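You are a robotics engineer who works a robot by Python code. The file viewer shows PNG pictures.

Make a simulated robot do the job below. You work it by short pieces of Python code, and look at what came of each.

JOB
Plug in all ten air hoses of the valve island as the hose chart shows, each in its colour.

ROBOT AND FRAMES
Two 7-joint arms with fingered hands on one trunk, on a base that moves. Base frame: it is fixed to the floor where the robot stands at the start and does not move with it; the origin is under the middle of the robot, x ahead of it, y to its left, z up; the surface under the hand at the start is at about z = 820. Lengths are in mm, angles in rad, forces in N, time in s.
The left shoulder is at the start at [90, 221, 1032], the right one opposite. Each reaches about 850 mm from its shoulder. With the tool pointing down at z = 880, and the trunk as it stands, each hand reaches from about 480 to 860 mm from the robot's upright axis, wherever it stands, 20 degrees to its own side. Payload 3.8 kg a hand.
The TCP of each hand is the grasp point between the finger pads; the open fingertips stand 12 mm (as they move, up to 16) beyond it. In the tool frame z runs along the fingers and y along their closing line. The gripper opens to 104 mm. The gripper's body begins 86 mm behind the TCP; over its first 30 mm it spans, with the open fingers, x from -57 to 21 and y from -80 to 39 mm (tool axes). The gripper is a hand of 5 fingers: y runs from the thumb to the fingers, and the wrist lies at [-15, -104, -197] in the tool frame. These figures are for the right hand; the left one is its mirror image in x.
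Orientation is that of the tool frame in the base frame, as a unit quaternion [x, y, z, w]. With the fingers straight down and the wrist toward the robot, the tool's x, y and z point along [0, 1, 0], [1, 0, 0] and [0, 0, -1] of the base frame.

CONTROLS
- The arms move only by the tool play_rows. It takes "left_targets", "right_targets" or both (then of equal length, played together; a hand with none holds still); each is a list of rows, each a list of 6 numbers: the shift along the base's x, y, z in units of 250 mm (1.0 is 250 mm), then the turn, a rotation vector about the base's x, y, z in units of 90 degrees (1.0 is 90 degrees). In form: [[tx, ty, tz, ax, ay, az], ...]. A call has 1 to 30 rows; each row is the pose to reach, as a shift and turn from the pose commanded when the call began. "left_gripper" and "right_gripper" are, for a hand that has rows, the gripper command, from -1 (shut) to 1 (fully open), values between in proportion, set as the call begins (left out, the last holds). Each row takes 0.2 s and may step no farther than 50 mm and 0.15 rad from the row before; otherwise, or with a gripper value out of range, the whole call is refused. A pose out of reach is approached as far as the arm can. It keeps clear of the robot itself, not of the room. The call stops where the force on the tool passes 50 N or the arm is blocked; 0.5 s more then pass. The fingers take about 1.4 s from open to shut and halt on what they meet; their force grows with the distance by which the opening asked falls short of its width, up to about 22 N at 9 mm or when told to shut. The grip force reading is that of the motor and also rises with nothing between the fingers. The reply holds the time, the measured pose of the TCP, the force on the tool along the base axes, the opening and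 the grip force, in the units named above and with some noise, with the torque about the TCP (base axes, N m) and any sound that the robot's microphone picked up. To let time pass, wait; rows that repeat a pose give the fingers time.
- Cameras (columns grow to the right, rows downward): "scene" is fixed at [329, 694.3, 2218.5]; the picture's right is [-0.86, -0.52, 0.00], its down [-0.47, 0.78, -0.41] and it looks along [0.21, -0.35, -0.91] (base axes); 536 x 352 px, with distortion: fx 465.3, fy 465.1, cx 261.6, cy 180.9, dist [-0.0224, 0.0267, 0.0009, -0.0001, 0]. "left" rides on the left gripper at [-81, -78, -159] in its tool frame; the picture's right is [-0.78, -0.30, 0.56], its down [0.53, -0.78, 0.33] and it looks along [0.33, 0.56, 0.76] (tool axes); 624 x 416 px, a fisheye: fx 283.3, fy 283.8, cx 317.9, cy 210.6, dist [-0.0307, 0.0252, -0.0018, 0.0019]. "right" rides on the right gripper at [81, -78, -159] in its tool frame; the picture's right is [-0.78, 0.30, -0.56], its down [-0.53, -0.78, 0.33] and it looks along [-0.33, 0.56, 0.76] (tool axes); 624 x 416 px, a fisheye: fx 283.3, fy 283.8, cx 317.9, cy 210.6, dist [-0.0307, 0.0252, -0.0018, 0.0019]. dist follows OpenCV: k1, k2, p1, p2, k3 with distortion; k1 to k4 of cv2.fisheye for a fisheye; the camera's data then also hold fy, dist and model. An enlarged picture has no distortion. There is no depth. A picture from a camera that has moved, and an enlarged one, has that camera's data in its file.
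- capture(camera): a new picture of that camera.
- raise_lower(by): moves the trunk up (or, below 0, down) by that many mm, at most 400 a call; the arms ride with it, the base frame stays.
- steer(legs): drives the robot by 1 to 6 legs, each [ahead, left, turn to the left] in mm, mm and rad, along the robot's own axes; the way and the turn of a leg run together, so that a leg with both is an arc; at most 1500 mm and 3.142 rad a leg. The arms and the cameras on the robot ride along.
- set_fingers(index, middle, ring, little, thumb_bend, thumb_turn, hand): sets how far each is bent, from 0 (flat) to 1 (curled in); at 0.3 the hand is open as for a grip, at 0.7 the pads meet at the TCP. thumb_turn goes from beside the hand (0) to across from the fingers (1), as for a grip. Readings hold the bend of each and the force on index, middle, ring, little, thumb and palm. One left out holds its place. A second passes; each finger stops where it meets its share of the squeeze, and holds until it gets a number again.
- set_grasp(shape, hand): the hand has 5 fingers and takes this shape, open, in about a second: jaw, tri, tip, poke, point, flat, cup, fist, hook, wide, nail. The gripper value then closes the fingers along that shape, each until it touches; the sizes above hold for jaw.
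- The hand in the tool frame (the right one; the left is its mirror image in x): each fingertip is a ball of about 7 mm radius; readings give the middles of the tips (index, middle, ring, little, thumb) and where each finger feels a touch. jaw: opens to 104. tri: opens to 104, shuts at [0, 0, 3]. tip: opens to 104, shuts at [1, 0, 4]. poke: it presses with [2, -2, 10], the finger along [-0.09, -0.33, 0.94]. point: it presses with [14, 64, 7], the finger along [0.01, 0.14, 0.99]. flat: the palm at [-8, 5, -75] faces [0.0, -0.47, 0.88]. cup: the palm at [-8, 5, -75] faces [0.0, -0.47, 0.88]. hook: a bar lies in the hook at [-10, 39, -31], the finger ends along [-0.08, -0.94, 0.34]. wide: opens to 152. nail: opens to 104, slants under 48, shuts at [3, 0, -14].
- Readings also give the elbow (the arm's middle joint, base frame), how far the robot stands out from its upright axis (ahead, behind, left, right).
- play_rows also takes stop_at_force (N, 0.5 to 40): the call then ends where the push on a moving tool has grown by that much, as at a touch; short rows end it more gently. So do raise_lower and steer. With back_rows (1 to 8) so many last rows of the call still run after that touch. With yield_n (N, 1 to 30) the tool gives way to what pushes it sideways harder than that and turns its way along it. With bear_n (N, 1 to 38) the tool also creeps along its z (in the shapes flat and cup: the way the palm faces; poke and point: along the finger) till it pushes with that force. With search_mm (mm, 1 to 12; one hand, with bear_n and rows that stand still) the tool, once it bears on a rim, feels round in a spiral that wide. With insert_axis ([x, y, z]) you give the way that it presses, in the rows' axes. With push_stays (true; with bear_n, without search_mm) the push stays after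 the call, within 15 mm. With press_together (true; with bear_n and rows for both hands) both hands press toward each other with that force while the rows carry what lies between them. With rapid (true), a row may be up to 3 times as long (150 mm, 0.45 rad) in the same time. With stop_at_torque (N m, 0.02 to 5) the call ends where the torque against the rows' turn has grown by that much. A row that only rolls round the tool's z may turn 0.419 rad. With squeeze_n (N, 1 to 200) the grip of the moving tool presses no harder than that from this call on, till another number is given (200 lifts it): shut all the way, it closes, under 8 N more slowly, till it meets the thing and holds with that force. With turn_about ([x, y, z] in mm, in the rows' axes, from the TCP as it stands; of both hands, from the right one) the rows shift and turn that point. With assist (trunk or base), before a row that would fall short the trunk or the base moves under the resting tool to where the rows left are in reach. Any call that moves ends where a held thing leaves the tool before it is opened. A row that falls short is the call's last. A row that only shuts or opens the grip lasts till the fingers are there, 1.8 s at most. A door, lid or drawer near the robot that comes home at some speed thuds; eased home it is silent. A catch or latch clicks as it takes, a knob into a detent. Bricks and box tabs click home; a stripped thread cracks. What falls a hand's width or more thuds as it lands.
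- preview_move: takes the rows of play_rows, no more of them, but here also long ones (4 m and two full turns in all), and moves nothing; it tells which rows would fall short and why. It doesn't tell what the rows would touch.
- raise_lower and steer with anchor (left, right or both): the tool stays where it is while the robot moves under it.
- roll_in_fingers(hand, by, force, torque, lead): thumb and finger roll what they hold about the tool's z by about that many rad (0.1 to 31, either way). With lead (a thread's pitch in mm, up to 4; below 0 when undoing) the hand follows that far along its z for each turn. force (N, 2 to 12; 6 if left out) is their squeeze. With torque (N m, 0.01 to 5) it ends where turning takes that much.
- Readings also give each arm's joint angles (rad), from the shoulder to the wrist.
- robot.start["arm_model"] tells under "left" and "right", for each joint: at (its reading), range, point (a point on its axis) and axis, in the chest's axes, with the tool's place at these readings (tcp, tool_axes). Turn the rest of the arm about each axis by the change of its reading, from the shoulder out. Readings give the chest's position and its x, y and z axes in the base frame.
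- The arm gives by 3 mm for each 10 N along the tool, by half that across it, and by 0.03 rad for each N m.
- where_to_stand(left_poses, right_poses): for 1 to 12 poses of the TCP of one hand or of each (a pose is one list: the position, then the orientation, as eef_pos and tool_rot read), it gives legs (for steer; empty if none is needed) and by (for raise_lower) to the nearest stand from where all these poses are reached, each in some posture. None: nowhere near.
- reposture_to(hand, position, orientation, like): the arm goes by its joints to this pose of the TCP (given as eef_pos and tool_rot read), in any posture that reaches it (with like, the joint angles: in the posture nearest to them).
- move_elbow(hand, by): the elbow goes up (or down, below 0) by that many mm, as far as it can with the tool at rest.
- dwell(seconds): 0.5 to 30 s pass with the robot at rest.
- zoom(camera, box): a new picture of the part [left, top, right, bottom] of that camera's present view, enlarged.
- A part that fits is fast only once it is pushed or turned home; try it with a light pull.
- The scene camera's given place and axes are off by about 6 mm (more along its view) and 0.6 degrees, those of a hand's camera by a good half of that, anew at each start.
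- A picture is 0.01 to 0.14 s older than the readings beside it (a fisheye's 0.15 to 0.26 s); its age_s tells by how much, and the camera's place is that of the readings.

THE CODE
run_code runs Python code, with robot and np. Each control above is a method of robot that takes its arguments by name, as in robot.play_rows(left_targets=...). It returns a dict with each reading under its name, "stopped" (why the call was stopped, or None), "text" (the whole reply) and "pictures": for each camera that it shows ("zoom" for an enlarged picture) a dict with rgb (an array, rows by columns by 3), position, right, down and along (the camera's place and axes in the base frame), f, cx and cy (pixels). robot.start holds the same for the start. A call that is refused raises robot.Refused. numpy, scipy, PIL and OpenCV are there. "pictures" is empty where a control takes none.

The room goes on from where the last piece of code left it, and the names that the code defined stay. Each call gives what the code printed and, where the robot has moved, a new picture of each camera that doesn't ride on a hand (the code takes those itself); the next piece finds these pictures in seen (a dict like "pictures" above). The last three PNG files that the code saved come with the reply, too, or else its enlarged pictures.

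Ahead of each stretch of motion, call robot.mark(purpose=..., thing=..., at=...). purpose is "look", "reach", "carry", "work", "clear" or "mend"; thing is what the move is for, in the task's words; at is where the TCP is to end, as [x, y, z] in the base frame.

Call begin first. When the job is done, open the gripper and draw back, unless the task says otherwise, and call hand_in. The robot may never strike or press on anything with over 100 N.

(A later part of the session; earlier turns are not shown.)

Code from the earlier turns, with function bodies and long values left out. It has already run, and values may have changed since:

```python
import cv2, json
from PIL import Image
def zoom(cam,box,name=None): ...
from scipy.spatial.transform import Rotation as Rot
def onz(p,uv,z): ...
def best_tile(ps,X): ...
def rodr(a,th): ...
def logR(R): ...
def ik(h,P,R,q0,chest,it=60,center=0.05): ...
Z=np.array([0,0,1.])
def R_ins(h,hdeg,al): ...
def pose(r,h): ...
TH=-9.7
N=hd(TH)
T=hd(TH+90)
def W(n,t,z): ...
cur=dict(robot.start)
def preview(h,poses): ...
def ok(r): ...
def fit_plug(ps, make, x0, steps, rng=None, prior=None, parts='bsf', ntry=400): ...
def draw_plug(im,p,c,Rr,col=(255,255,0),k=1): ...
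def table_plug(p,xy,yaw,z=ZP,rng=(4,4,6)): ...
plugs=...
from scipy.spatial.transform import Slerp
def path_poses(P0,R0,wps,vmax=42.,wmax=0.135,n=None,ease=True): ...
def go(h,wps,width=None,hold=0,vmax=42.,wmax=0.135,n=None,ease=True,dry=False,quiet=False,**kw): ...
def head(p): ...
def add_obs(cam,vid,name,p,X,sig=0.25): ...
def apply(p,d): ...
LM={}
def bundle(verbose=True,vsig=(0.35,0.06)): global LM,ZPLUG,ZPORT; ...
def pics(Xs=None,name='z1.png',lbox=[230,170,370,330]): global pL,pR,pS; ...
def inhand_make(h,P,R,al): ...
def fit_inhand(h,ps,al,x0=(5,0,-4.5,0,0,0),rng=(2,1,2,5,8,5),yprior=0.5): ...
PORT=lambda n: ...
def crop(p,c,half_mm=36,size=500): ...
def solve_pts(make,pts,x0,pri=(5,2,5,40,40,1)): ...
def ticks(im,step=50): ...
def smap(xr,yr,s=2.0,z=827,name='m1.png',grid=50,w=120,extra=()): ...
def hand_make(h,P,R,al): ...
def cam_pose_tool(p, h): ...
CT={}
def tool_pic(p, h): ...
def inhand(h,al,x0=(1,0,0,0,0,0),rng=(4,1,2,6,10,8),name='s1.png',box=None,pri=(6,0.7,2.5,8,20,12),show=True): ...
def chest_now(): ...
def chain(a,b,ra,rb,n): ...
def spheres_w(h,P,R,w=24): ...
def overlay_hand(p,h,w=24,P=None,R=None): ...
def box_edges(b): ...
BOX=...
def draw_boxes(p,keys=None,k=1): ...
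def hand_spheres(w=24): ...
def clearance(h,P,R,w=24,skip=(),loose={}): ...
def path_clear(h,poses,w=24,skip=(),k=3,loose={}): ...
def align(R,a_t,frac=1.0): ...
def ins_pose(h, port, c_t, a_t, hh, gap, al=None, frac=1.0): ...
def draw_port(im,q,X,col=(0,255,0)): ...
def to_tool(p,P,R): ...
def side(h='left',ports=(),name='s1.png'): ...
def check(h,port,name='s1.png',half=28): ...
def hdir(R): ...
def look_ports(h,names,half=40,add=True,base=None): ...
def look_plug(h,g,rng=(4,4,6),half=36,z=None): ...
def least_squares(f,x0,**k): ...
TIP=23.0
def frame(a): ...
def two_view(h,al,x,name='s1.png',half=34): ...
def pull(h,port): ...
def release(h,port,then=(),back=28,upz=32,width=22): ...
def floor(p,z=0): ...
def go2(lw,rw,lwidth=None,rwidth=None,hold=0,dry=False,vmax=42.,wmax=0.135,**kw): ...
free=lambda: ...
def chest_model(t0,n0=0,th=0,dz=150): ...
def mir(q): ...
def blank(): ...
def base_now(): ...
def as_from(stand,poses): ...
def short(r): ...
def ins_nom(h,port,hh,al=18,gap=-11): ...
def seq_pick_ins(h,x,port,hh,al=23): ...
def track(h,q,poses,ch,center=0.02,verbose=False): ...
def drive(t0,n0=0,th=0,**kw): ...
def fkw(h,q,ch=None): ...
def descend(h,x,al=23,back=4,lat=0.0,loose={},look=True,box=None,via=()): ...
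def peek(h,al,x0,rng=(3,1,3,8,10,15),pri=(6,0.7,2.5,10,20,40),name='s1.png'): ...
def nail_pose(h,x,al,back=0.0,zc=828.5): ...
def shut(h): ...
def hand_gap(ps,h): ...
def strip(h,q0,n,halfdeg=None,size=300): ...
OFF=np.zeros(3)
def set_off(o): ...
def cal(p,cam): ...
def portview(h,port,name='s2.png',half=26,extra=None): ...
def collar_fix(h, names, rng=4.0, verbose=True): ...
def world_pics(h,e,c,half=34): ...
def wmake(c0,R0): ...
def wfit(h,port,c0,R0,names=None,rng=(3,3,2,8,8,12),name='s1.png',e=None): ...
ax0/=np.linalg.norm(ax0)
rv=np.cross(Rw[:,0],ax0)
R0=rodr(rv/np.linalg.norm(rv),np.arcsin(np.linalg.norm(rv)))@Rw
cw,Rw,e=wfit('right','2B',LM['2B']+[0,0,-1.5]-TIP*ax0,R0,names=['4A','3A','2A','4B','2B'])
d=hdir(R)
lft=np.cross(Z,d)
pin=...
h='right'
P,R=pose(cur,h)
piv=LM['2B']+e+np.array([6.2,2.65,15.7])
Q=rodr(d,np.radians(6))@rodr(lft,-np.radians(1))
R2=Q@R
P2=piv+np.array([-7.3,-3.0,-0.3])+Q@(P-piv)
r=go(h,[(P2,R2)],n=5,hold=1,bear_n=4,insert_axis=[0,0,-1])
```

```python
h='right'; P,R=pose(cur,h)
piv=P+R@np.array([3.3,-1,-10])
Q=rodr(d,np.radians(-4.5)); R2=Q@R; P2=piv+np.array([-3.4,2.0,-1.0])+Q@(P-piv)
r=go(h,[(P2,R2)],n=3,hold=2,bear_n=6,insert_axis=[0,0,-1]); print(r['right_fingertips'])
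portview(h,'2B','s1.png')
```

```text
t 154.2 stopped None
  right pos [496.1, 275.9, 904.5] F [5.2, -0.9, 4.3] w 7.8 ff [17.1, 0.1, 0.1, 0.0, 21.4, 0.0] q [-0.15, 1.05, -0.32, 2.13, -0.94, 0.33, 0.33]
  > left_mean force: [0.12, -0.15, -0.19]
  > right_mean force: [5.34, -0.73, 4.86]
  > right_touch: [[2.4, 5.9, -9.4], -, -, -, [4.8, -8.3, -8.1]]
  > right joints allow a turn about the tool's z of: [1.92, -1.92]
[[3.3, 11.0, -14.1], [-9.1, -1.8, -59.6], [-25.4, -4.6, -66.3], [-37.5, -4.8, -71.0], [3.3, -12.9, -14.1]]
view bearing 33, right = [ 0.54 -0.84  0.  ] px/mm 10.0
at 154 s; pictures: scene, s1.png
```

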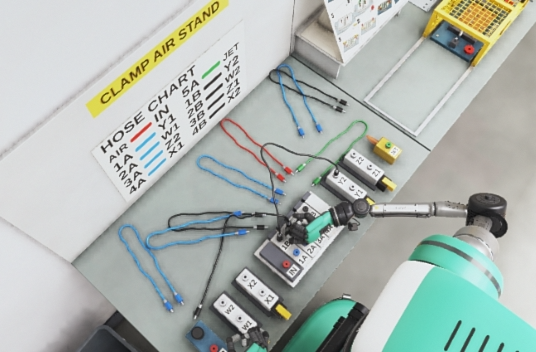

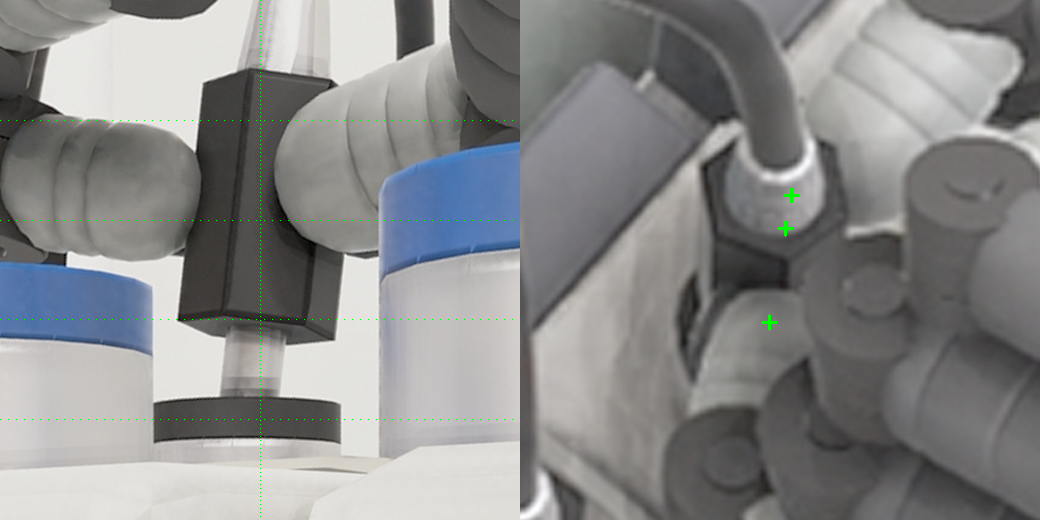

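```python
h='right'; P,R=pose(cur,h)
piv=P+R@np.array([3.3,-1,-10])
Q=rodr(lft,-np.radians(1.5)); R2=Q@R; P2=piv+np.array([-2.6,1.0,-0.5])+Q@(P-piv)
r=go(h,[(P2,R2)],n=2,hold=1,bear_n=7,insert_axis=[0,0,-1]); print(r['right_fingertips'])
portview(h,'2B','s1.png')
```

```text
t 155.0 stopped None
  right pos [493.8, 275.2, 904.4] F [6.2, -2.1, 4.3] w 7.6 ff [17.5, 0.0, 0.0, 0.0, 23.3, 0.0] q [-0.19, 1.01, -0.28, 2.12, -0.93, 0.36, 0.27]
  > right_touch: [[2.7, 6.2, -9.2], -, -, -, [5.1, -9.7, -8.9]]
  > right joints allow a turn about the tool's z of: [1.92, -0.349]
[[3.3, 11.0, -14.1], [-9.1, -1.8, -59.6], [-25.4, -4.6, -66.3], [-37.5, -4.8, -71.0], [1.9, -13.2, -13.7]]
view bearing 33, right = [ 0.54 -0.84  0.  ] px/mm 10.0
at 155 s; pictures: scene, s1.png
```

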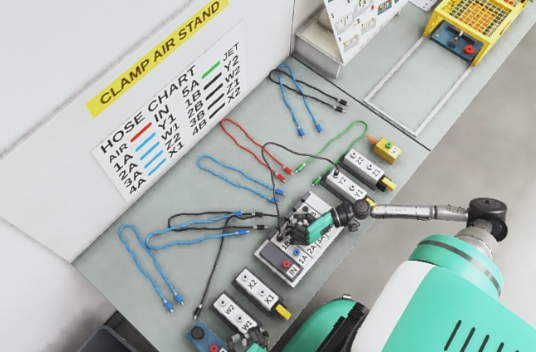

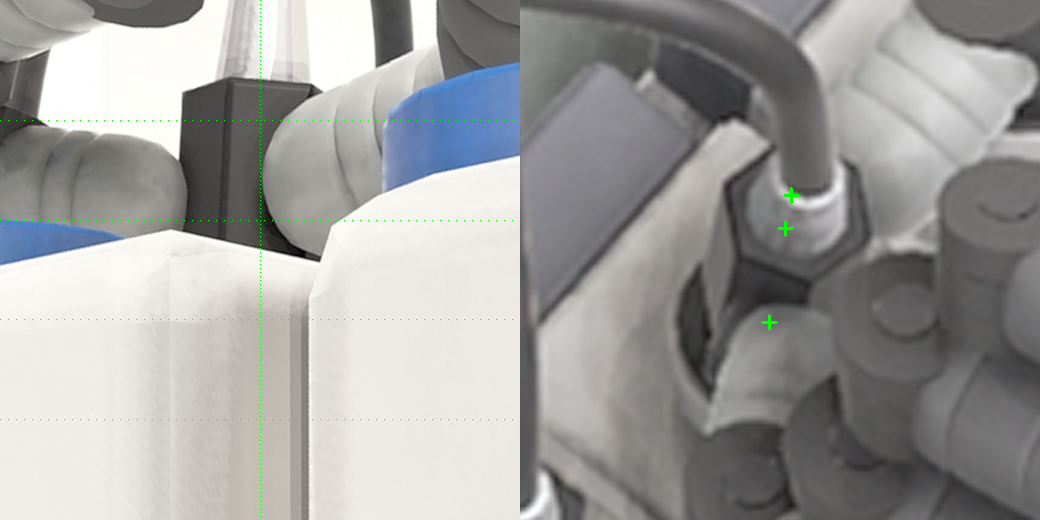

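```python
h='right'; P,R=pose(cur,h)
robot.mark(purpose='work',thing='press black hose plug home in 2B',at=[float(v) for v in P+[0.8,0,-8]])
r=go(h,[(P+[1.0,0.3,0],R)],n=1,hold=4,bear_n=26,insert_axis=[0,0,-1]); print(r['right_fingertips'],[l for l in r['text'].split('\n') if 'heard' in l])
portview(h,'2B','s1.png')
```

```text
t 156.7 stopped None
  right pos [494.9, 278.1, 891.6] F [4.6, -1.0, 15.6] w 7.6 ff [18.8, 0.0, 0.1, 0.0, 20.9, 0.0] q [-0.18, 0.97, -0.29, 2.08, -0.93, 0.38, 0.23]
  > left_mean force: [0.16, -0.07, -0.14]
  > right_mean force: [4.8, -1.66, 13.76]
  > right_touch: [[5.4, 6.4, -8.2], -, -, -, [2.9, -7.8, -8.6]]
  > right joints allow a turn about the tool's z of: [1.92, -0.349]
  > heard: snap
[[5.0, 11.2, -12.7], [-9.1, -1.8, -59.6], [-25.4, -4.6, -66.3], [-37.5, -4.8, -71.0], [0.8, -12.9, -14.9]] ['heard: snap']
view bearing 33, right = [ 0.54 -0.84  0.  ] px/mm 10.0
at 157 s; pictures: scene, s1.png
```

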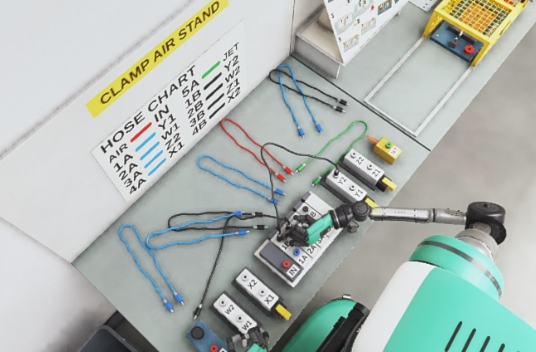

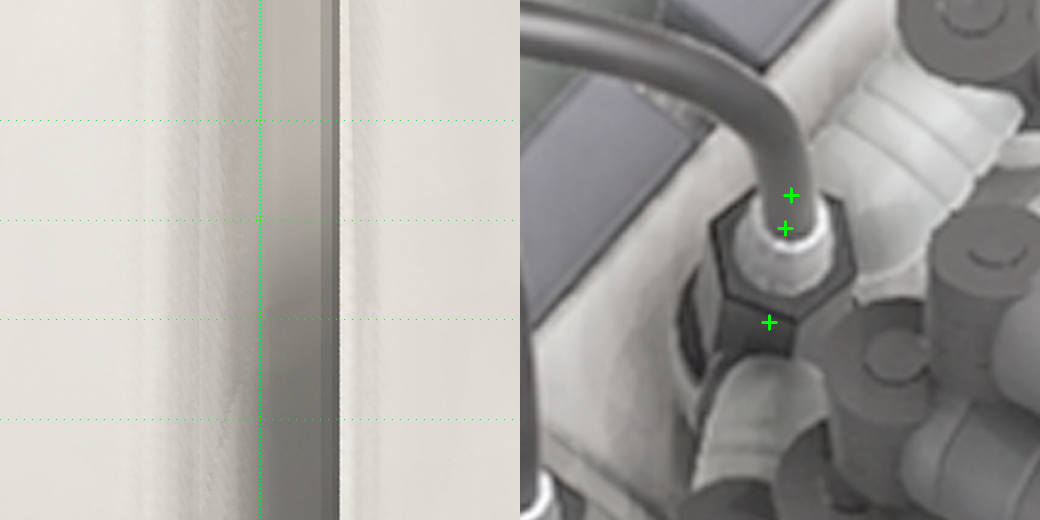

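```python
r=pull('right','2B')
ts,im=smap((380,900),(100,720),1.6); print(im.shape)
```

```text
t 157.8 stopped None
  right pos [494.6, 277.7, 894.8] F [5.9, -0.7, -4.8] w 6.4 ff [18.1, 0.0, 0.1, 0.0, 20.4, 0.0] q [-0.18, 0.98, -0.29, 2.09, -0.93, 0.38, 0.25]
  > left_mean force: [-0.14, 0.01, 0.22]
  > right_mean force: [5.45, 0.13, -2.26]
  > right_touch: [[6.4, 5.6, -7.8], -, -, -, [4.9, -8.5, -8.5]]
  > right joints allow a turn about the tool's z of: [1.92, -0.349]
(832, 992, 3)
at 158 s; pictures: scene, m1.png
```

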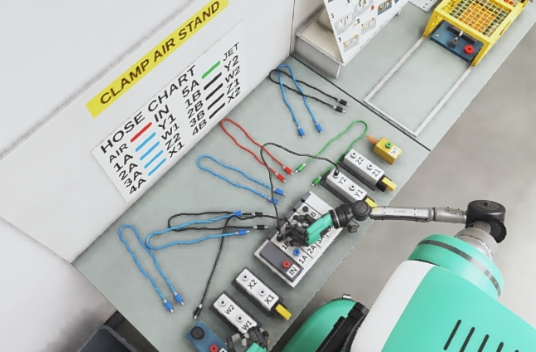

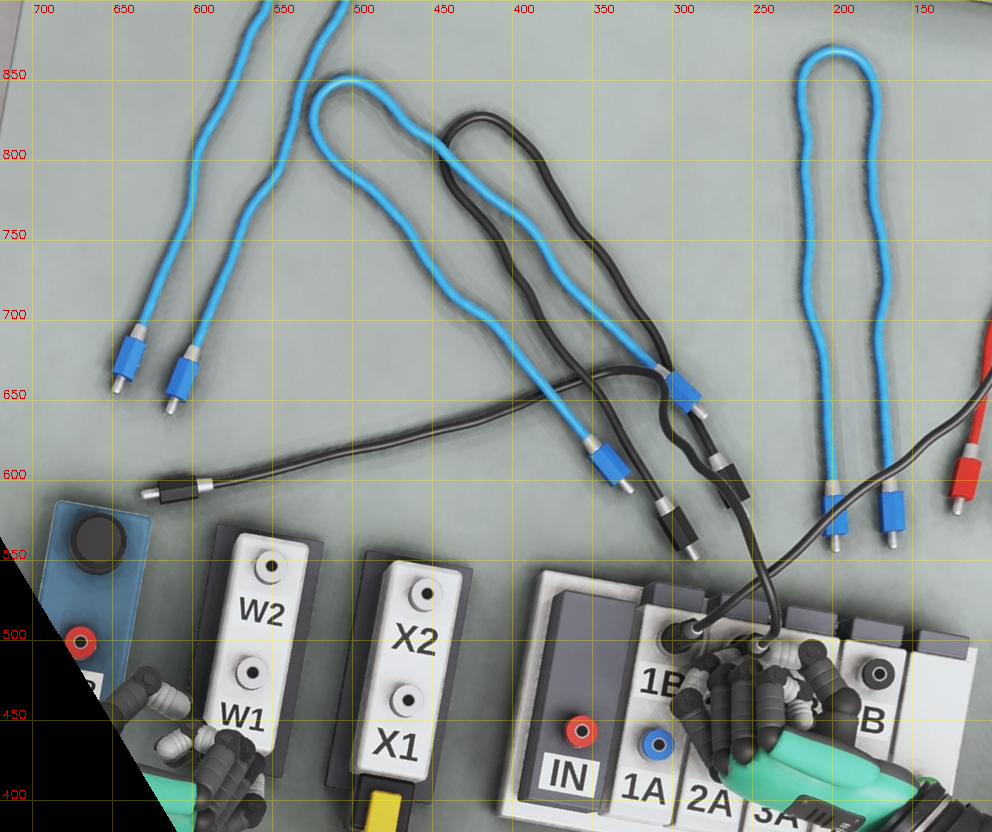

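```python
print(BOX)
g=(594,609,97); x,s,im=table_plug(best_tile(ts,[g[0],g[1],827]),g[:2],g[2],z=ZPLUG,rng=(4,4,8)); print(x,s); plugs['K1b']=x
Image.fromarray(im).save('s1.png')
for al in (18,20,23):
    Pg,Rg=nail_pose('right',x,al,back=4); print(al,clearance('right',Pg,Rg,w=35,skip=('table',))[:4])
```

```text
{'isl': (322, 452, 208, 462, 820, 873), 'islbase': (310, 468, 196, 478, 820, 830), 'sol': (452, 468, 212, 410, 820, 866), 'table': (251, 900, -700, 855, 700, 820), 'JET': (322, 400, -108, -56, 820, 873), 'nozzle': (400, 440, -90, -72, 840, 865), 'AIR': (322, 458, 718, 775, 820, 873), 'knob': (415, 450, 728, 764, 873, 895), 'W': (317, 450, 619, 663, 820, 873), 'Wblk': (283, 317, 622, 660, 820, 855), 'Warm': (262, 308, 631, 651, 850, 868), 'X': (317, 450, 524, 568, 820, 873), 'Xblk': (283, 317, 527, 565, 820, 855), 'Xarm': (262, 308, 536, 556, 850, 868), 'Y': (317, 450, 94, 138, 820, 873), 'Yblk': (283, 317, 97, 135, 820, 855), 'Yarm': (262, 308, 106, 126, 850, 868), 'Z': (317, 450, -1, 43, 820, 873), 'Zblk': (283, 317, 2, 40, 820, 855), 'Zarm': (262, 308, 11, 31, 850, 868)}
[594.37599423 609.16458995  98.92889511] 0.4588037004314382
18 [(-9.9, 'W', 'thumb'), (1.6, 'cW2', 'thumb'), (20.4, 'AIR', 'thumb'), (39.1, 'knob', 'thumb')]
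20 [(-11.5, 'W', 'thumb'), (-0.2, 'cW2', 'thumb'), (20.5, 'AIR', 'thumb'), (40.7, 'knob', 'thumb')]
23 [(-13.9, 'W', 'thumb'), (-2.7, 'cW2', 'thumb'), (20.5, 'AIR', 'thumb'), (40.3, 'X', 'flange')]
at 158 s; pictures: s1.png
```

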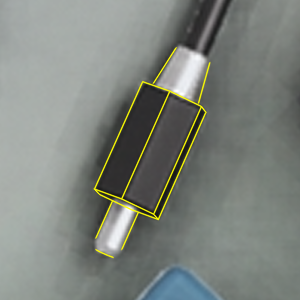

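```python
for dy in (0,-8,-15):
    for back in (4,1):
        print('dyaw',dy,'back',back,[(al,clearance('right',*nail_pose('right',x+[0,0,dy],al,back=back),w=24,skip=('table',))[0]) for al in (5,10,14,18,21)])
tt,im=smap((520,660),(520,700),5); 
```

```text
dyaw 0 back 4 [(5, (0.3, 'W', 'thumb')), (10, (-3.6, 'W', 'thumb')), (14, (-6.8, 'W', 'thumb')), (18, (-9.9, 'W', 'thumb')), (21, (-12.3, 'W', 'thumb'))]
dyaw 0 back 1 [(5, (3.1, 'W', 'thumb')), (10, (-0.8, 'W', 'thumb')), (14, (-4.0, 'W', 'thumb')), (18, (-7.1, 'W', 'thumb')), (21, (-9.5, 'W', 'thumb'))]
dyaw -8 back 4 [(5, (6.7, 'W', 'thumb')), (10, (2.6, 'W', 'thumb')), (14, (-0.7, 'W', 'thumb')), (18, (-3.9, 'W', 'thumb')), (21, (-6.4, 'W', 'thumb'))]
dyaw -8 back 1 [(5, (9.6, 'W', 'thumb')), (10, (5.5, 'W', 'thumb')), (14, (2.3, 'W', 'thumb')), (18, (-1.0, 'W', 'thumb')), (21, (-3.4, 'W', 'thumb'))]
dyaw -15 back 4 [(5, (6.8, 'AIR', 'thumb')), (10, (8.4, 'W', 'thumb')), (14, (5.1, 'W', 'thumb')), (18, (1.7, 'W', 'thumb')), (21, (-0.7, 'W', 'thumb'))]
dyaw -15 back 1 [(5, (3.9, 'AIR', 'thumb')), (10, (8.0, 'AIR', 'thumb')), (14, (8.0, 'W', 'thumb')), (18, (4.7, 'W', 'thumb')), (21, (2.3, 'W', 'thumb'))]
at 158 s; pictures: m1.png
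```

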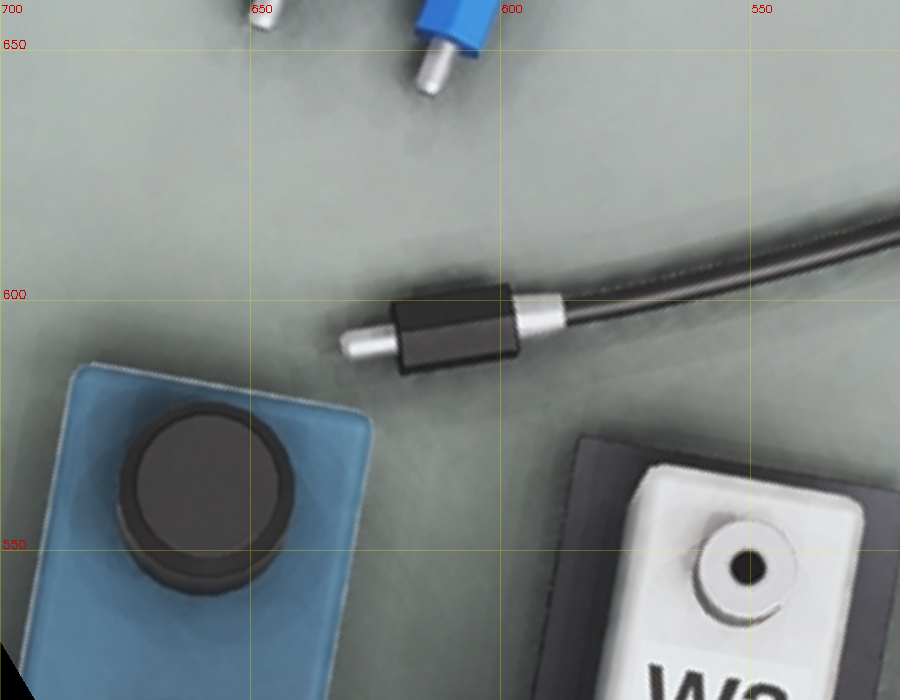

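```python
for hh in range(-40,91,10):
    print(hh,[(al,)+clearance('right',*ins_nom('right','W2',hh,al),w=9)[0] for al in (8,12,16,20,25)])
blank()
```

```text
-40 [(8, -2.0, 'table', 'cam'), (12, 4.2, 'cW1', 'thumb'), (16, 7.6, 'cW1', 'thumb'), (20, 8.3, 'cW2', 'thumb'), (25, 8.5, 'cW2', 'thumb')]
-30 [(8, -6.9, 'Warm', 'cam'), (12, -8.8, 'Warm', 'cam'), (16, -6.2, 'Warm', 'cam'), (20, -3.1, 'Warm', 'cam'), (25, 7.2, 'Warm', 'cam')]
-20 [(8, -2.0, 'table', 'cam'), (12, -3.5, 'Warm', 'cam'), (16, -2.3, 'Warm', 'cam'), (20, -0.1, 'Warm', 'cam'), (25, 8.5, 'cW2', 'thumb')]
-10 [(8, -2.0, 'table', 'cam'), (12, 8.0, 'cW2', 'thumb'), (16, 8.1, 'cW2', 'thumb'), (20, 8.3, 'cW2', 'thumb'), (25, 8.5, 'cW2', 'thumb')]
0 [(8, -10.9, 'Xblk', 'cam'), (12, -21.0, 'Xarm', 'cam'), (16, -21.0, 'Xarm', 'cam'), (20, -14.7, 'Xarm', 'cam'), (25, 0.5, 'Xarm', 'cam')]
10 [(8, -21.0, 'Xblk', 'cam'), (12, -21.0, 'Xblk', 'cam'), (16, -13.6, 'Xblk', 'cam'), (20, -9.8, 'Xarm', 'cam'), (25, 2.5, 'Xarm', 'cam')]
20 [(8, -2.0, 'table', 'cam'), (12, 1.8, 'X', 'cam'), (16, 4.0, 'X', 'cam'), (20, 5.7, 'X', 'cam'), (25, 8.5, 'cW2', 'thumb')]
30 [(8, -9.7, 'islbase', 'cam'), (12, -0.1, 'isl', 'cam'), (16, -1.6, 'isl', 'cam'), (20, -2.6, 'isl', 'cam'), (25, 3.1, 'isl', 'cam')]
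40 [(8, -13.2, 'isl', 'cam'), (12, -15.7, 'isl', 'cam'), (16, -17.6, 'isl', 'cam'), (20, -18.6, 'isl', 'cam'), (25, -4.5, 'isl', 'cam')]
50 [(8, -21.0, 'isl', 'cam'), (12, -21.0, 'isl', 'cam'), (16, -21.0, 'isl', 'cam'), (20, -19.7, 'isl', 'cam'), (25, -7.4, 'cIN', 'cam')]
60 [(8, -21.0, 'isl', 'cam'), (12, -21.0, 'isl', 'cam'), (16, -21.0, 'isl', 'cam'), (20, -19.7, 'isl', 'cam'), (25, -4.5, 'isl', 'cam')]
70 [(8, -14.2, 'isl', 'cam'), (12, -15.5, 'isl', 'cam'), (16, -16.6, 'isl', 'cam'), (20, -17.1, 'isl', 'cam'), (25, -4.2, 'isl', 'cam')]
80 [(8, -2.0, 'table', 'cam'), (12, 8.0, 'cW2', 'thumb'), (16, 8.1, 'cW2', 'thumb'), (20, 8.3, 'cW2', 'thumb'), (25, 8.5, 'cW2', 'thumb')]
90 [(8, -2.0, 'table', 'cam'), (12, 8.0, 'cW2', 'thumb'), (16, 8.1, 'cW2', 'thumb'), (20, 8.3, 'cW2', 'thumb'), (25, 8.5, 'cW2', 'thumb')]
at 158 s; pictures: b.png
```

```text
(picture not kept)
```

```python
z=cal(zoom('scene',[250,240,420,352]),'scene'); Image.fromarray(ticks(cv2.resize(z['rgb'],None,fx=1,fy=1))).save('s1.png')
p=robot.capture(camera='left')['pictures']['left']; Image.fromarray(p['rgb']).save('s2.png')
print(base_now(), cur['stands out'])
q0=np.array(cur['right_joint angles']); qf=[1.5,0.8,-1.1,1.9,1.6,-1.2,0.7]
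xp=x+[0,0,-8]
for t0 in (720,780,840,900):
  for n0 in (0,):
    ch=chest_model(t0,n0,0,150); Pg,Rg=nail_pose('right',xp,12,back=2)
    for nm,sd in (('flip',qf),('unfl',[0.3,0.8,-0.5,1.9,-1.2,0.9,0.3])):
        q,e_,m,pts=ik('right',Pg,Rg,sd,ch); print(t0,n0,nm,'pick',round(e_),round(m,2),q.round(2))
    for hh in (-10,21):
        q,e_,m,pts=ik('right',*ins_nom('right','W2',hh,16),q0,ch); print('    ins',hh,round(e_),round(m,2),q.round(2))
```

```text
[81.8, 484.5, -0.169] [446.0, 329.0, 578.0, 540.0]
720 0 flip pick 0 0.67 [ 1.05  0.68 -1.45  1.84  0.53 -0.97  1.24]
720 0 unfl pick 157 0.0 [ 0.11 -0.23 -0.21  1.88 -2.86  1.27  3.  ]
    ins -10 0 0.25 [ 0.32  0.94 -1.04  2.26 -0.65 -0.66 -0.01]
    ins 21 0 0.41 [ 0.22  1.04 -0.73  2.11 -1.12  0.21  0.5 ]
780 0 flip pick 0 0.61 [ 1.01  0.85 -1.4   1.9   0.59 -0.88  1.15]
780 0 unfl pick 88 0.0 [ 0.12 -0.14 -0.11  1.91 -2.86  1.32  3.  ]
    ins -10 0 0.23 [ 0.13  1.11 -0.82  2.29 -0.74 -0.51  0.15]
    ins 21 0 0.44 [-0.07  1.05 -0.37  2.08 -0.9   0.4   0.27]
840 0 flip pick 0 0.59 [ 0.97  1.01 -1.35  1.92  0.68 -0.78  1.03]
840 0 unfl pick 0 0.59 [ 1.1   1.02 -1.5   1.92  0.68 -0.74  1.09]
    ins -10 0 0.24 [-0.23  1.2  -0.42  2.27 -0.92 -0.34  0.39]
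    ins 21 0 0.51 [-0.26  1.06 -0.11  2.01 -0.77  0.58  0.15]
900 0 flip pick 0 0.61 [ 0.94  1.14 -1.31  1.91  0.82 -0.67  0.87]
900 0 unfl pick 0 0.61 [ 1.1   1.16 -1.5   1.91  0.82 -0.63  0.93]
    ins -10 0 0.3 [-0.59  1.01  0.07  2.21 -0.82 -0.02  0.23]
    ins 21 0 0.61 [-0.37  1.04  0.08  1.9  -0.7   0.76  0.09]
at 158 s; pictures: s1.png, s2.png
```

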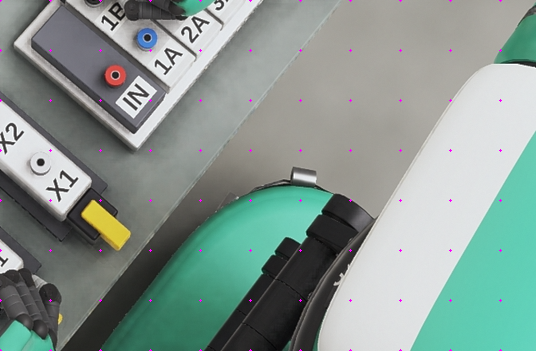

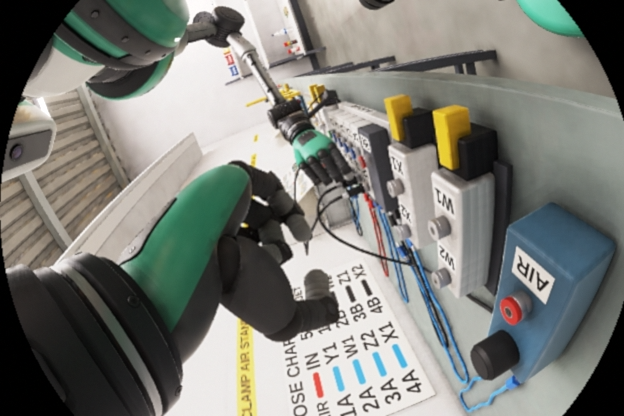

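```python
for uv in [(110,335),(160,262),(200,218),(260,183),(303,172)]:
    print(uv,[(zz,round(onz(z,np.array(uv,float),zz)@N),round(onz(z,np.array(uv,float),zz)@T)) for zz in (60,200,300)])
zl=cal(zoom('left',[380,10,520,110]),'left'); Image.fromarray(ticks(zl['rgb'].copy())).save('s1.png')
z2=cal(zoom('scene',[0,230,190,352]),'scene'); Image.fromarray(ticks(z2['rgb'].copy())).save('s2.png')
```

```text
(110, 335) [(60, 239, 545), (200, 237, 557), (300, 236, 566)]
(160, 262) [(60, 247, 422), (200, 245, 443), (300, 243, 457)]
(200, 218) [(60, 241, 337), (200, 239, 363), (300, 238, 382)]
(260, 183) [(60, 205, 241), (200, 206, 273), (300, 206, 296)]
(303, 172) [(60, 167, 187), (200, 170, 223), (300, 172, 249)]
at 158 s; pictures: s1.png, s2.png
```

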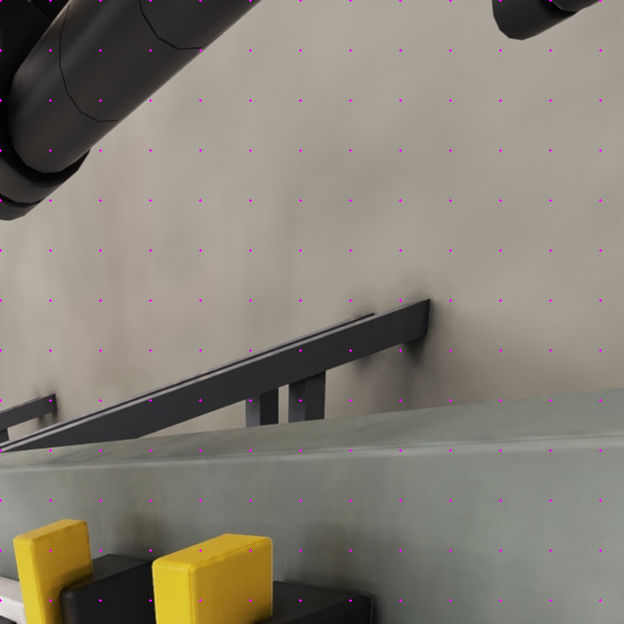

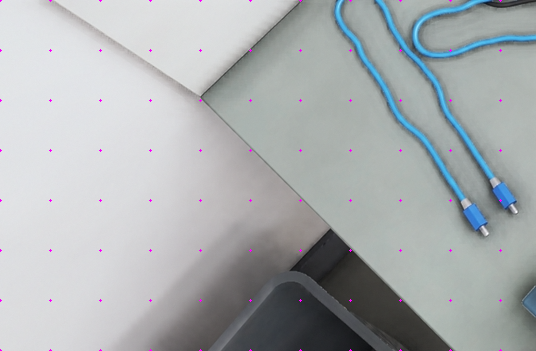

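```python
for uv in [(430,299),(428,338),(56,395)]:
    X=onz(zl,np.array(uv,float),0); print(uv,round(X@N),round(X@T))
for uv,zz in [((290,272),350),((405,345),350),((331,230),0)]:
    X=onz(z2,np.array(uv,float),zz); print('bin',round(X@N),round(X@T))
for hh in (-14,-10,-6,18,21,24):
    print(hh,[(al,clearance('right',*ins_nom('right','W2',hh,al),w=9,skip=('W2',))[:2]) for al in (14,18)])
blank()
```

```text
(430, 299) 290 -125
(428, 338) 333 -123
(56, 395) 287 -1164
bin 817 964
bin 629 927
bin 930 919
-14 [(14, [(12.6, 'Warm', 'cam'), (15.4, 'table', 'cam')]), (18, [(12.9, 'Warm', 'cam'), (20.2, 'W', 'thumb')])]
-10 [(14, [(9.7, 'Xarm', 'cam'), (13.6, 'Xblk', 'cam')]), (18, [(10.8, 'Xarm', 'cam'), (18.2, 'Xblk', 'cam')])]
-6 [(14, [(-3.3, 'Xarm', 'cam'), (3.9, 'Xblk', 'cam')]), (18, [(-2.5, 'Xarm', 'cam'), (9.5, 'Xblk', 'cam')])]
18 [(14, [(-1.2, 'Xblk', 'cam'), (1.8, 'X', 'cam')]), (18, [(3.5, 'Xblk', 'cam'), (4.1, 'X', 'cam')])]
21 [(14, [(4.1, 'X', 'cam'), (5.6, 'Xblk', 'cam')]), (18, [(5.8, 'X', 'cam'), (9.6, 'Xblk', 'cam')])]
24 [(14, [(9.1, 'X', 'cam'), (9.9, 'islbase', 'cam')]), (18, [(10.3, 'X', 'cam'), (11.0, 'isl', 'cam')])]
at 158 s; pictures: b.png
```

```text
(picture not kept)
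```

```python
h='right'; P,R=pose(cur,h)
Pt,Rt=W(385,350,952),R_ins(h,TH+18,42)
go(h,[(P-hdir(R)*28+[0,0,32],R),(Pt,Rt)],dry=True)
xp=x+[0,0,-10]; Pg,Rg=nail_pose(h,xp,13,back=2); print(clearance(h,Pg,Rg,w=35,skip=('table',))[:3])
for t0 in (740,780):
    ch=chest_model(t0,0,0,150); dT=T*(t0-492)
    q,e_,m,pts=ik(h,Pt+dT,Rt,cur['right_joint angles'],ch)
    Pi,Ri=ins_nom(h,'W2',24,16); mid=Slerp([0,1],Rot.from_matrix([Rg,Ri]))
    print(t0,track(h,q,[(Pg+[0,0,95],Rg),(Pg,Rg),(Pg+[0,0,70],Rg),(Pi+[20,15,60],mid(0.6).as_matrix()),(Pi+[0,0,30],Ri),(Pi,Ri)],ch,verbose=True))
blank()
```

```text
6 rows: every row is in reach
[(3.7, 'W', 'thumb'), (14.8, 'cW2', 'palm'), (15.3, 'AIR', 'thumb')]
    174 0.0 [ 0.23 -0.23 -0.2   2.06 -2.86  1.55  3.  ] elbow n,t,z 104 592 922
    165 0.0 [ 0.1  -0.23 -0.16  1.9  -2.86  1.28  3.  ] elbow n,t,z 69 591 915
    167 0.0 [ 0.18 -0.23 -0.19  2.03 -2.86  1.48  3.  ] elbow n,t,z 93 592 919
    132 0.0 [ 0.02  0.44 -0.26  2.33 -2.51  0.88  2.28] elbow n,t,z 48 403 929
    0 0.2 [ 0.01  0.95 -0.38  2.14 -1.27  0.47  0.63] elbow n,t,z 51 287 1019
    0 0.44 [-0.02  0.89 -0.39  2.07 -1.24  0.49  0.51] elbow n,t,z 44 300 1003
740 (array([-0.01689163,  0.88598969, -0.38634685,  2.07258043, -1.23565287,
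        0.49300063,  0.5123662 ]), [(174, np.float64(0.0)), (165, np.float64(0.0)), (167, np.float64(0.0)), (132, np.float64(0.0)), (0, np.float64(0.2)), (0, np.float64(0.44))])
    128 0.0 [ 0.24 -0.19 -0.11  2.08 -2.86  1.58  3.  ] elbow n,t,z 109 616 919
    119 0.0 [ 0.11 -0.17 -0.09  1.92 -2.86  1.31  3.  ] elbow n,t,z 71 611 911
    121 0.0 [ 0.2  -0.18 -0.11  2.05 -2.86  1.51  3.  ] elbow n,t,z 96 615 916
    82 0.0 [-0.04  0.48 -0.12  2.33 -2.34  0.87  2.17] elbow n,t,z 32 426 936
    0 0.2 [-0.16  0.81 -0.1   2.11 -1.28  0.7   0.58] elbow n,t,z 16 350 993
    0 0.47 [-0.16  0.76 -0.13  2.04 -1.27  0.72  0.48] elbow n,t,z 12 361 983
780 (array([-0.16152076,  0.75631452, -0.12643619,  2.04439963, -1.26591775,
        0.71707668,  0.47503657]), [(128, np.float64(0.0)), (119, np.float64(0.0)), (121, np.float64(0.0)), (82, np.float64(0.0)), (0, np.float64(0.2)), (0, np.float64(0.47))])
at 158 s; pictures: scene, b.png
```

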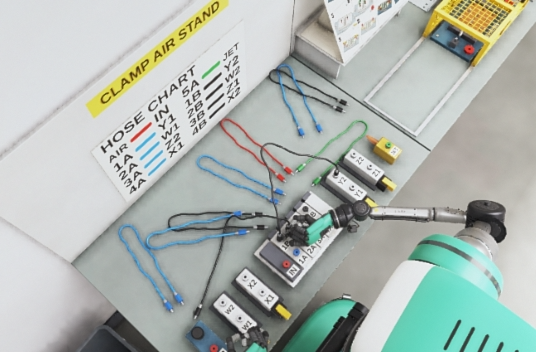

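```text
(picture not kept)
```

```python
def jposes(h,qa,qb,ch,n=4,ends=None):
    # poses on the straight line in joint space (without the first)
    out=[fkw(h,np.array(qa)+(np.array(qb)-np.array(qa))*s,ch)[:2] for s in np.linspace(0,1,n+1)]
    if ends is not None:
        (Pa,Ra),(Pb,Rb)=ends; da,db=Pa-out[0][0],Pb-out[-1][0]; wa,wb=logR(Ra@out[0][1].T),logR(Rb@out[-1][1].T)
        out=[(p+da*(1-s)+db*s,Rot.from_rotvec(wa*(1-s)+wb*s).as_matrix()@r) for (p,r),s in zip(out,np.linspace(0,1,n+1))]
    return out[1:]
def nt(P): return [round(float(P@N)),round(float(P@T)),round(float(P[2]))]
h='right'; P,R=pose(cur,h); t0=760; ch=chest_model(t0,0,0,150); dT=T*(t0-492)
Pt,Rt=W(385,345,955),R_ins(h,TH-12,40)
qt,e_,m,_=ik(h,Pt+dT,Rt,[0.3,0.94,-1.04,2.26,-0.65,-0.66,0],ch); print(qt.round(2),e_,m)
Ph=Pg+[0,0,100]; qh,e_,m,_=ik(h,Ph,Rg,qf,ch); print(qh.round(2),e_,m)
mid1=jposes(h,qt,qh,ch,4,((Pt+dT,Rt),(Ph,Rg))); print([nt(p) for p,r in mid1])
Pi,Ri=ins_nom(h,'W2',24,16); Pj=Pi+[0,0,50]; qj,e_,m,_=ik(h,Pj,Ri,q0,ch); print(qj.round(2),e_,m)
Pl=Pg+[0,0,70]; ql=ik(h,Pl,Rg,qf,ch)[0]
mid2=jposes(h,ql,qj,ch,4,((Pl,Rg),(Pj,Ri))); print([nt(p) for p,r in mid2])
seq=[(P-hdir(R)*28+[0,0,32],R),(Pt,Rt)]+as_from((t0,0,0),mid1+[(Pg,Rg),(Pl,Rg)]+mid2+[(Pi,Ri)])
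print(preview(h,seq)['text'])
print(path_clear(h,mid1+mid2,w=35))
blank()
```

```text
[ 0.48  1.48 -0.89  2.51  0.2  -0.68 -0.  ] 110.95762215087886 0.0
[ 1.25  0.86 -1.41  2.04  0.77 -1.07  1.22] 4.1348292065089744e-13 0.4711091830798595
[[415, 616, 930], [441, 639, 915], [464, 670, 910], [484, 700, 914]]
[ 0.08  1.16 -0.44  2.17 -0.95  0.37  0.46] 3.754639051213098e-13 0.3394102233924481
[[528, 697, 927], [534, 676, 968], [503, 660, 980], [448, 645, 949]]
right hand would fall short: row 2, 3 (row 2: joint 4 at its end (1 is at the shoulder); short by 19.0 mm and 0.297 rad; another posture of the arm reaches the last pose; with assist the robot looks for a place from which the rows are in reach)
right fingertips at the last pose, as now bent (base frame): [[484.0, 303.0, 899.0], [448.0, 281.0, 925.0], [446.0, 278.0, 943.0], [445.0, 277.0, 956.0], [490.0, 280.0, 903.0]]
[(29.0, 'X', 'cam', 7), (29.8, 'isl', 'cam', 7), (30.0, 'cW2', 'thumb', 2)]
at 158 s; pictures: scene, b.png
```

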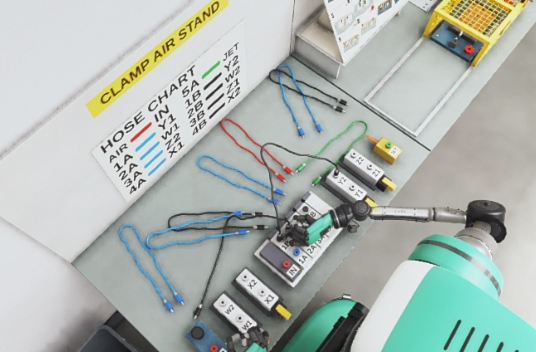

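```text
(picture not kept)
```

```python
Pt,Rt=W(385,350,950),R_ins(h,TH+18,27)
qt,e_,m,_=ik(h,Pt+dT,Rt,q0,ch); print(qt.round(2),e_,m)
mid1=jposes(h,qt,qh,ch,5,((Pt+dT,Rt),(Ph,Rg))); print([nt(p) for p,r in mid1])
seq=[(P-hdir(R)*28+[0,0,32],R),(Pt,Rt)]+as_from((t0,0,0),mid1+[(Pg,Rg),(Pl,Rg)]+mid2+[(Pi,Ri)])
print(preview(h,seq)['text'])
print(path_clear(h,mid1+mid2,w=35), path_clear(h,[(Pt+dT*s,Rt) for s in np.linspace(0,1,12)],w=36))
blank()
```

```text
[-0.56  1.23  0.15  2.43 -1.4   0.36  1.06] 6.438685560609906e-13 0.08092735873779766
[[443, 633, 1002], [494, 642, 1019], [525, 667, 998], [521, 699, 955], [484, 700, 914]]
every row is in reach
right fingertips at the last pose, as now bent (base frame): [[484.0, 303.0, 899.0], [448.0, 281.0, 925.0], [446.0, 278.0, 943.0], [445.0, 277.0, 956.0], [490.0, 280.0, 903.0]]
[(29.0, 'X', 'cam', 8), (29.8, 'isl', 'cam', 8), (40.9, 'Xarm', 'cam', 8)] [(49.0, 'h1B', 'thumb', 4), (53.6, 'P1B', 'thumb', 4), (61.8, 'c1A', 'thumb', 3)]
at 158 s; pictures: scene, b.png
```

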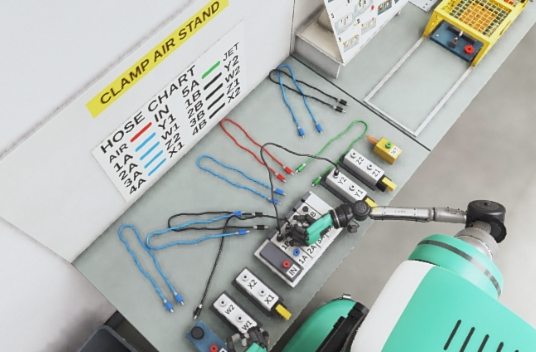

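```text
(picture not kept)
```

```python
release('right','2B',then=[(Pt,Rt)],width=21)
robot.mark(purpose='reach',thing='other plug of the black hose from 2B',at=[float(v) for v in Pt+dT])
drive(760,0,0)
ts,im=smap((380,900),(200,720),1.6)
```

```text
clear [(8.5, 'c3B', 'thumb', 0), (8.5, 'c4A', 'thumb', 0), (9.7, 'P2B', 'thumb', 0)]
t 159.9 stopped None
  right pos [435.0, 281.5, 951.2] F [0.4, 0.2, 0.1] w 20.9 ff [0.0, 0.1, 0.0, 0.0, 0.0, 0.1] q [-0.95, 1.46, 0.47, 2.44, -0.92, 0.15, 0.68]
  > right joints allow a turn about the tool's z of: [2.094, 0.0]
t 162.7 stopped None
  left pos [487.5, 862.5, 986.2] F [-0.9, -0.1, -0.1] w 22.2 ff [0.1, 0.0, 0.0, 0.0, 0.0, 0.0] q [0.66, 1.89, -1.16, 2.48, 0.08, 0.45, -0.3]
  right pos [480.7, 544.3, 951.4] F [0.9, 0.3, -0.7] w 20.9 ff [0.0, 0.1, 0.1, 0.1, 0.1, 0.0] q [-0.95, 1.46, 0.47, 2.44, -0.92, 0.15, 0.67]
base n,t,th -0.9 757.9 0.02
at 163 s; pictures: scene, m1.png
```

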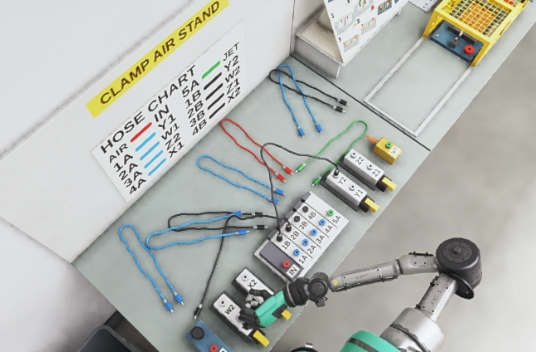

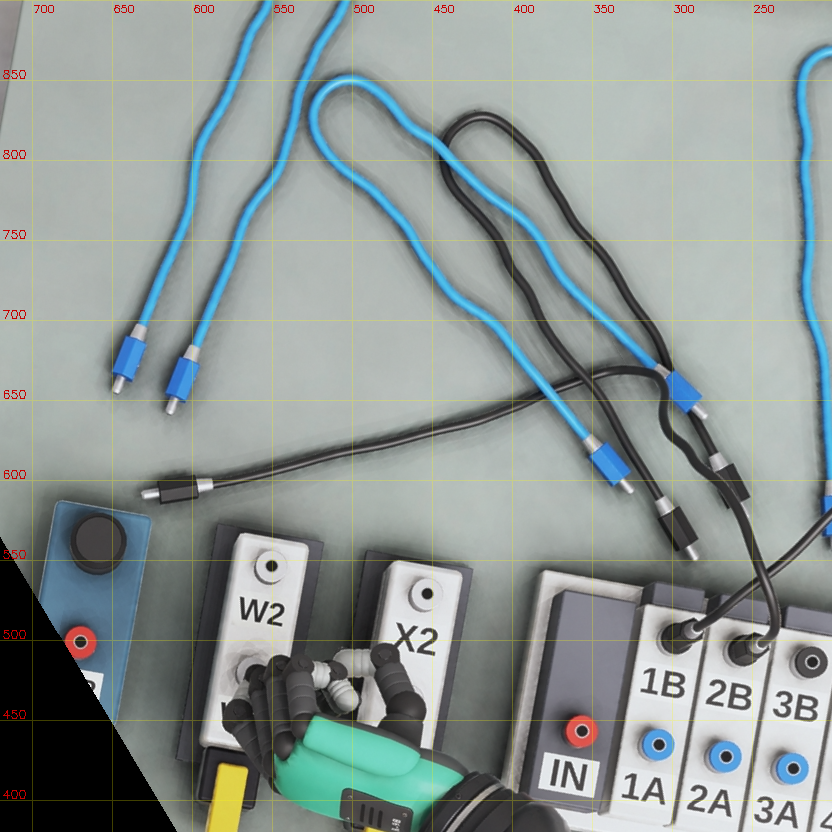

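```python
e=collar_fix('right',['X1','X2','W1','W2','AIR'],rng=6)
old=OFF.copy(); set_off(OFF+e); print('OFF',OFF)
ts,_=smap((560,640),(570,650),2,name=None); x,s,im=table_plug(best_tile(ts,[594,609,827]),(594+e[0],609+e[1]),99,z=ZPLUG); print(x,s); plugs['K1b']=x
h='right'; xp=x+[0,0,-10]; Pg,Rg=nail_pose(h,xp,13,back=2); Ph=Pg+[0,0,75]; ch=chest_now(); qh=ik(h,Ph,Rg,qf,ch)[0]
mid1=jposes(h,cur['right_joint angles'],qh,ch,5,(pose(cur,h),(Ph,Rg))); print([nt(p) for p,r in mid1])
go(h,mid1,dry=True); print(path_clear(h,path_poses(*pose(cur,h),mid1),w=36)); blank()
```

```text
ports appear shifted by [-1.73  0.11  0.74] {'X1': np.float64(0.62), 'X2': np.float64(0.68), 'W1': np.float64(0.8), 'W2': np.float64(0.8), 'AIR': np.float64(0.9)}
OFF [ 1.44953863 -1.54399037  0.        ]
[592.66573587 609.31603414  99.01578069] 0.45775367361678354
[[445, 569, 964], [487, 558, 952], [510, 598, 928], [506, 664, 906], [483, 700, 889]]
19 rows: every row is in reach
[(25.3, 'cW2', 'thumb', 15), (27.9, 'knob', 'thumb', 18), (28.9, 'W', 'thumb', 16)]
at 163 s; pictures: scene, b.png
```

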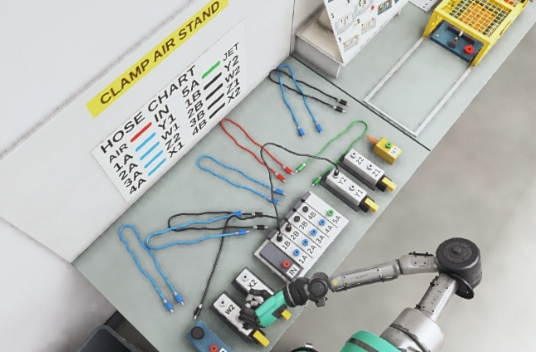

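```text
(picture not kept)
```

```python
robot.mark(purpose='reach',thing='other plug of the black hose from 2B',at=[float(v) for v in Pg])
go(h,mid1[:-1]+[(Pg+[0,0,70],Rg),(Pg+[0,0,45],Rg)],hold=1)
xh,sc,im,p=look_plug(h,x); print(xh,sc)
wide=robot.capture(camera=h)['pictures'][h]['rgb']
Image.fromarray(np.hstack([wide,cv2.resize(im,(416,416))])).save('s1.png')
```

```text
t 167.3 stopped None
  right pos [591.9, 608.3, 858.1] F [0.4, 0.2, 0.2] w 20.9 ff [0.0, 0.0, 0.1, 0.1, 0.1, 0.1] q [0.62, 0.67, -0.86, 1.97, 0.52, -1.18, 0.89]
  > right joints allow a turn about the tool's z of: [1.222, -3.491]
[589.44025803 611.46409944  99.0306285 ] 0.2825769282059153
at 167 s; pictures: scene, s1.png
```

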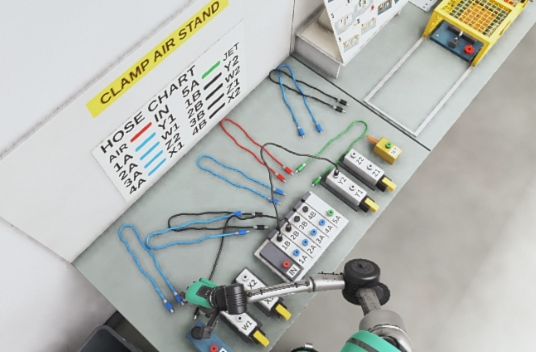

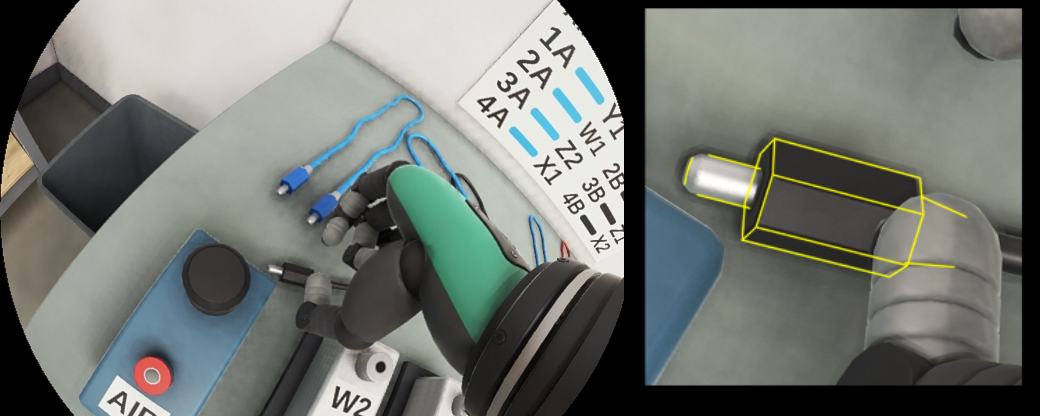

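```python
print(look_ports('right',['W2','AIR','X2'],add=False))
blank()
```

```text
{'W2': ([-2.5, 2.9], 0.96), 'AIR': ([-2.3, 2.4], 0.55)}
at 167 s; pictures: b.png
```

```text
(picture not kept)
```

```python
xp=xh+[0,0,-10]; Pg,Rg=nail_pose(h,xp,13,back=2)
r=go(h,[(Pg+[0,0,30],Rg),(Pg+[0,0,14],Rg)],vmax=16,quiet=True,stop_at_force=3); print(r['stopped'],r['right_eef_pos'])
if not r['stopped']:
    r=go(h,[(Pg+[0,0,-3.0],Rg)],vmax=4.5,stop_at_force=3); print(Pg,r.get('right_touch'))
c_t,a_t,xi=peek(h,13,x0=(3,0,0,10,0,0),rng=(5,3,1.5,10,4,8),pri=(8,20,1.5,20,5,12))
```

```text
None [591.9, 611.8, 829.1]
t 170.8 stopped stopped in row 6 (right hand): the force on the tool changed by as much as was asked; the commanded pose now lies on the row's line, as far along as the tool got
  right pos [591.1, 610.4, 813.4] F [-0.5, -0.8, 1.0] w 21.2 ff [0.0, 0.0, 0.0, 0.0, 1.1, 0.1] q [0.56, 0.65, -0.89, 1.9, 0.45, -1.06, 0.89]
  > right_touch: [-, -, -, -, [-2.4, -20.4, -6.9]]
  > right joints allow a turn about the tool's z of: [1.396, -3.491]
  > stopped in row 6 (right hand): the force on the tool changed by as much as was asked; the commanded pose now lies on the row's line, as far along as the tool got
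[590.42849315 610.76033    813.92173195] [None, None, None, None, [-2.4, -20.4, -6.9]]
in hand [ 1.4 -1.2 -0.8  7.5  7.1 -4.7] score 0.27 centre [  4.4   0.5 -11.4] axis [ 0.931 -0.129  0.341] alpha 20.0
at 171 s; pictures: scene, s1.png
```

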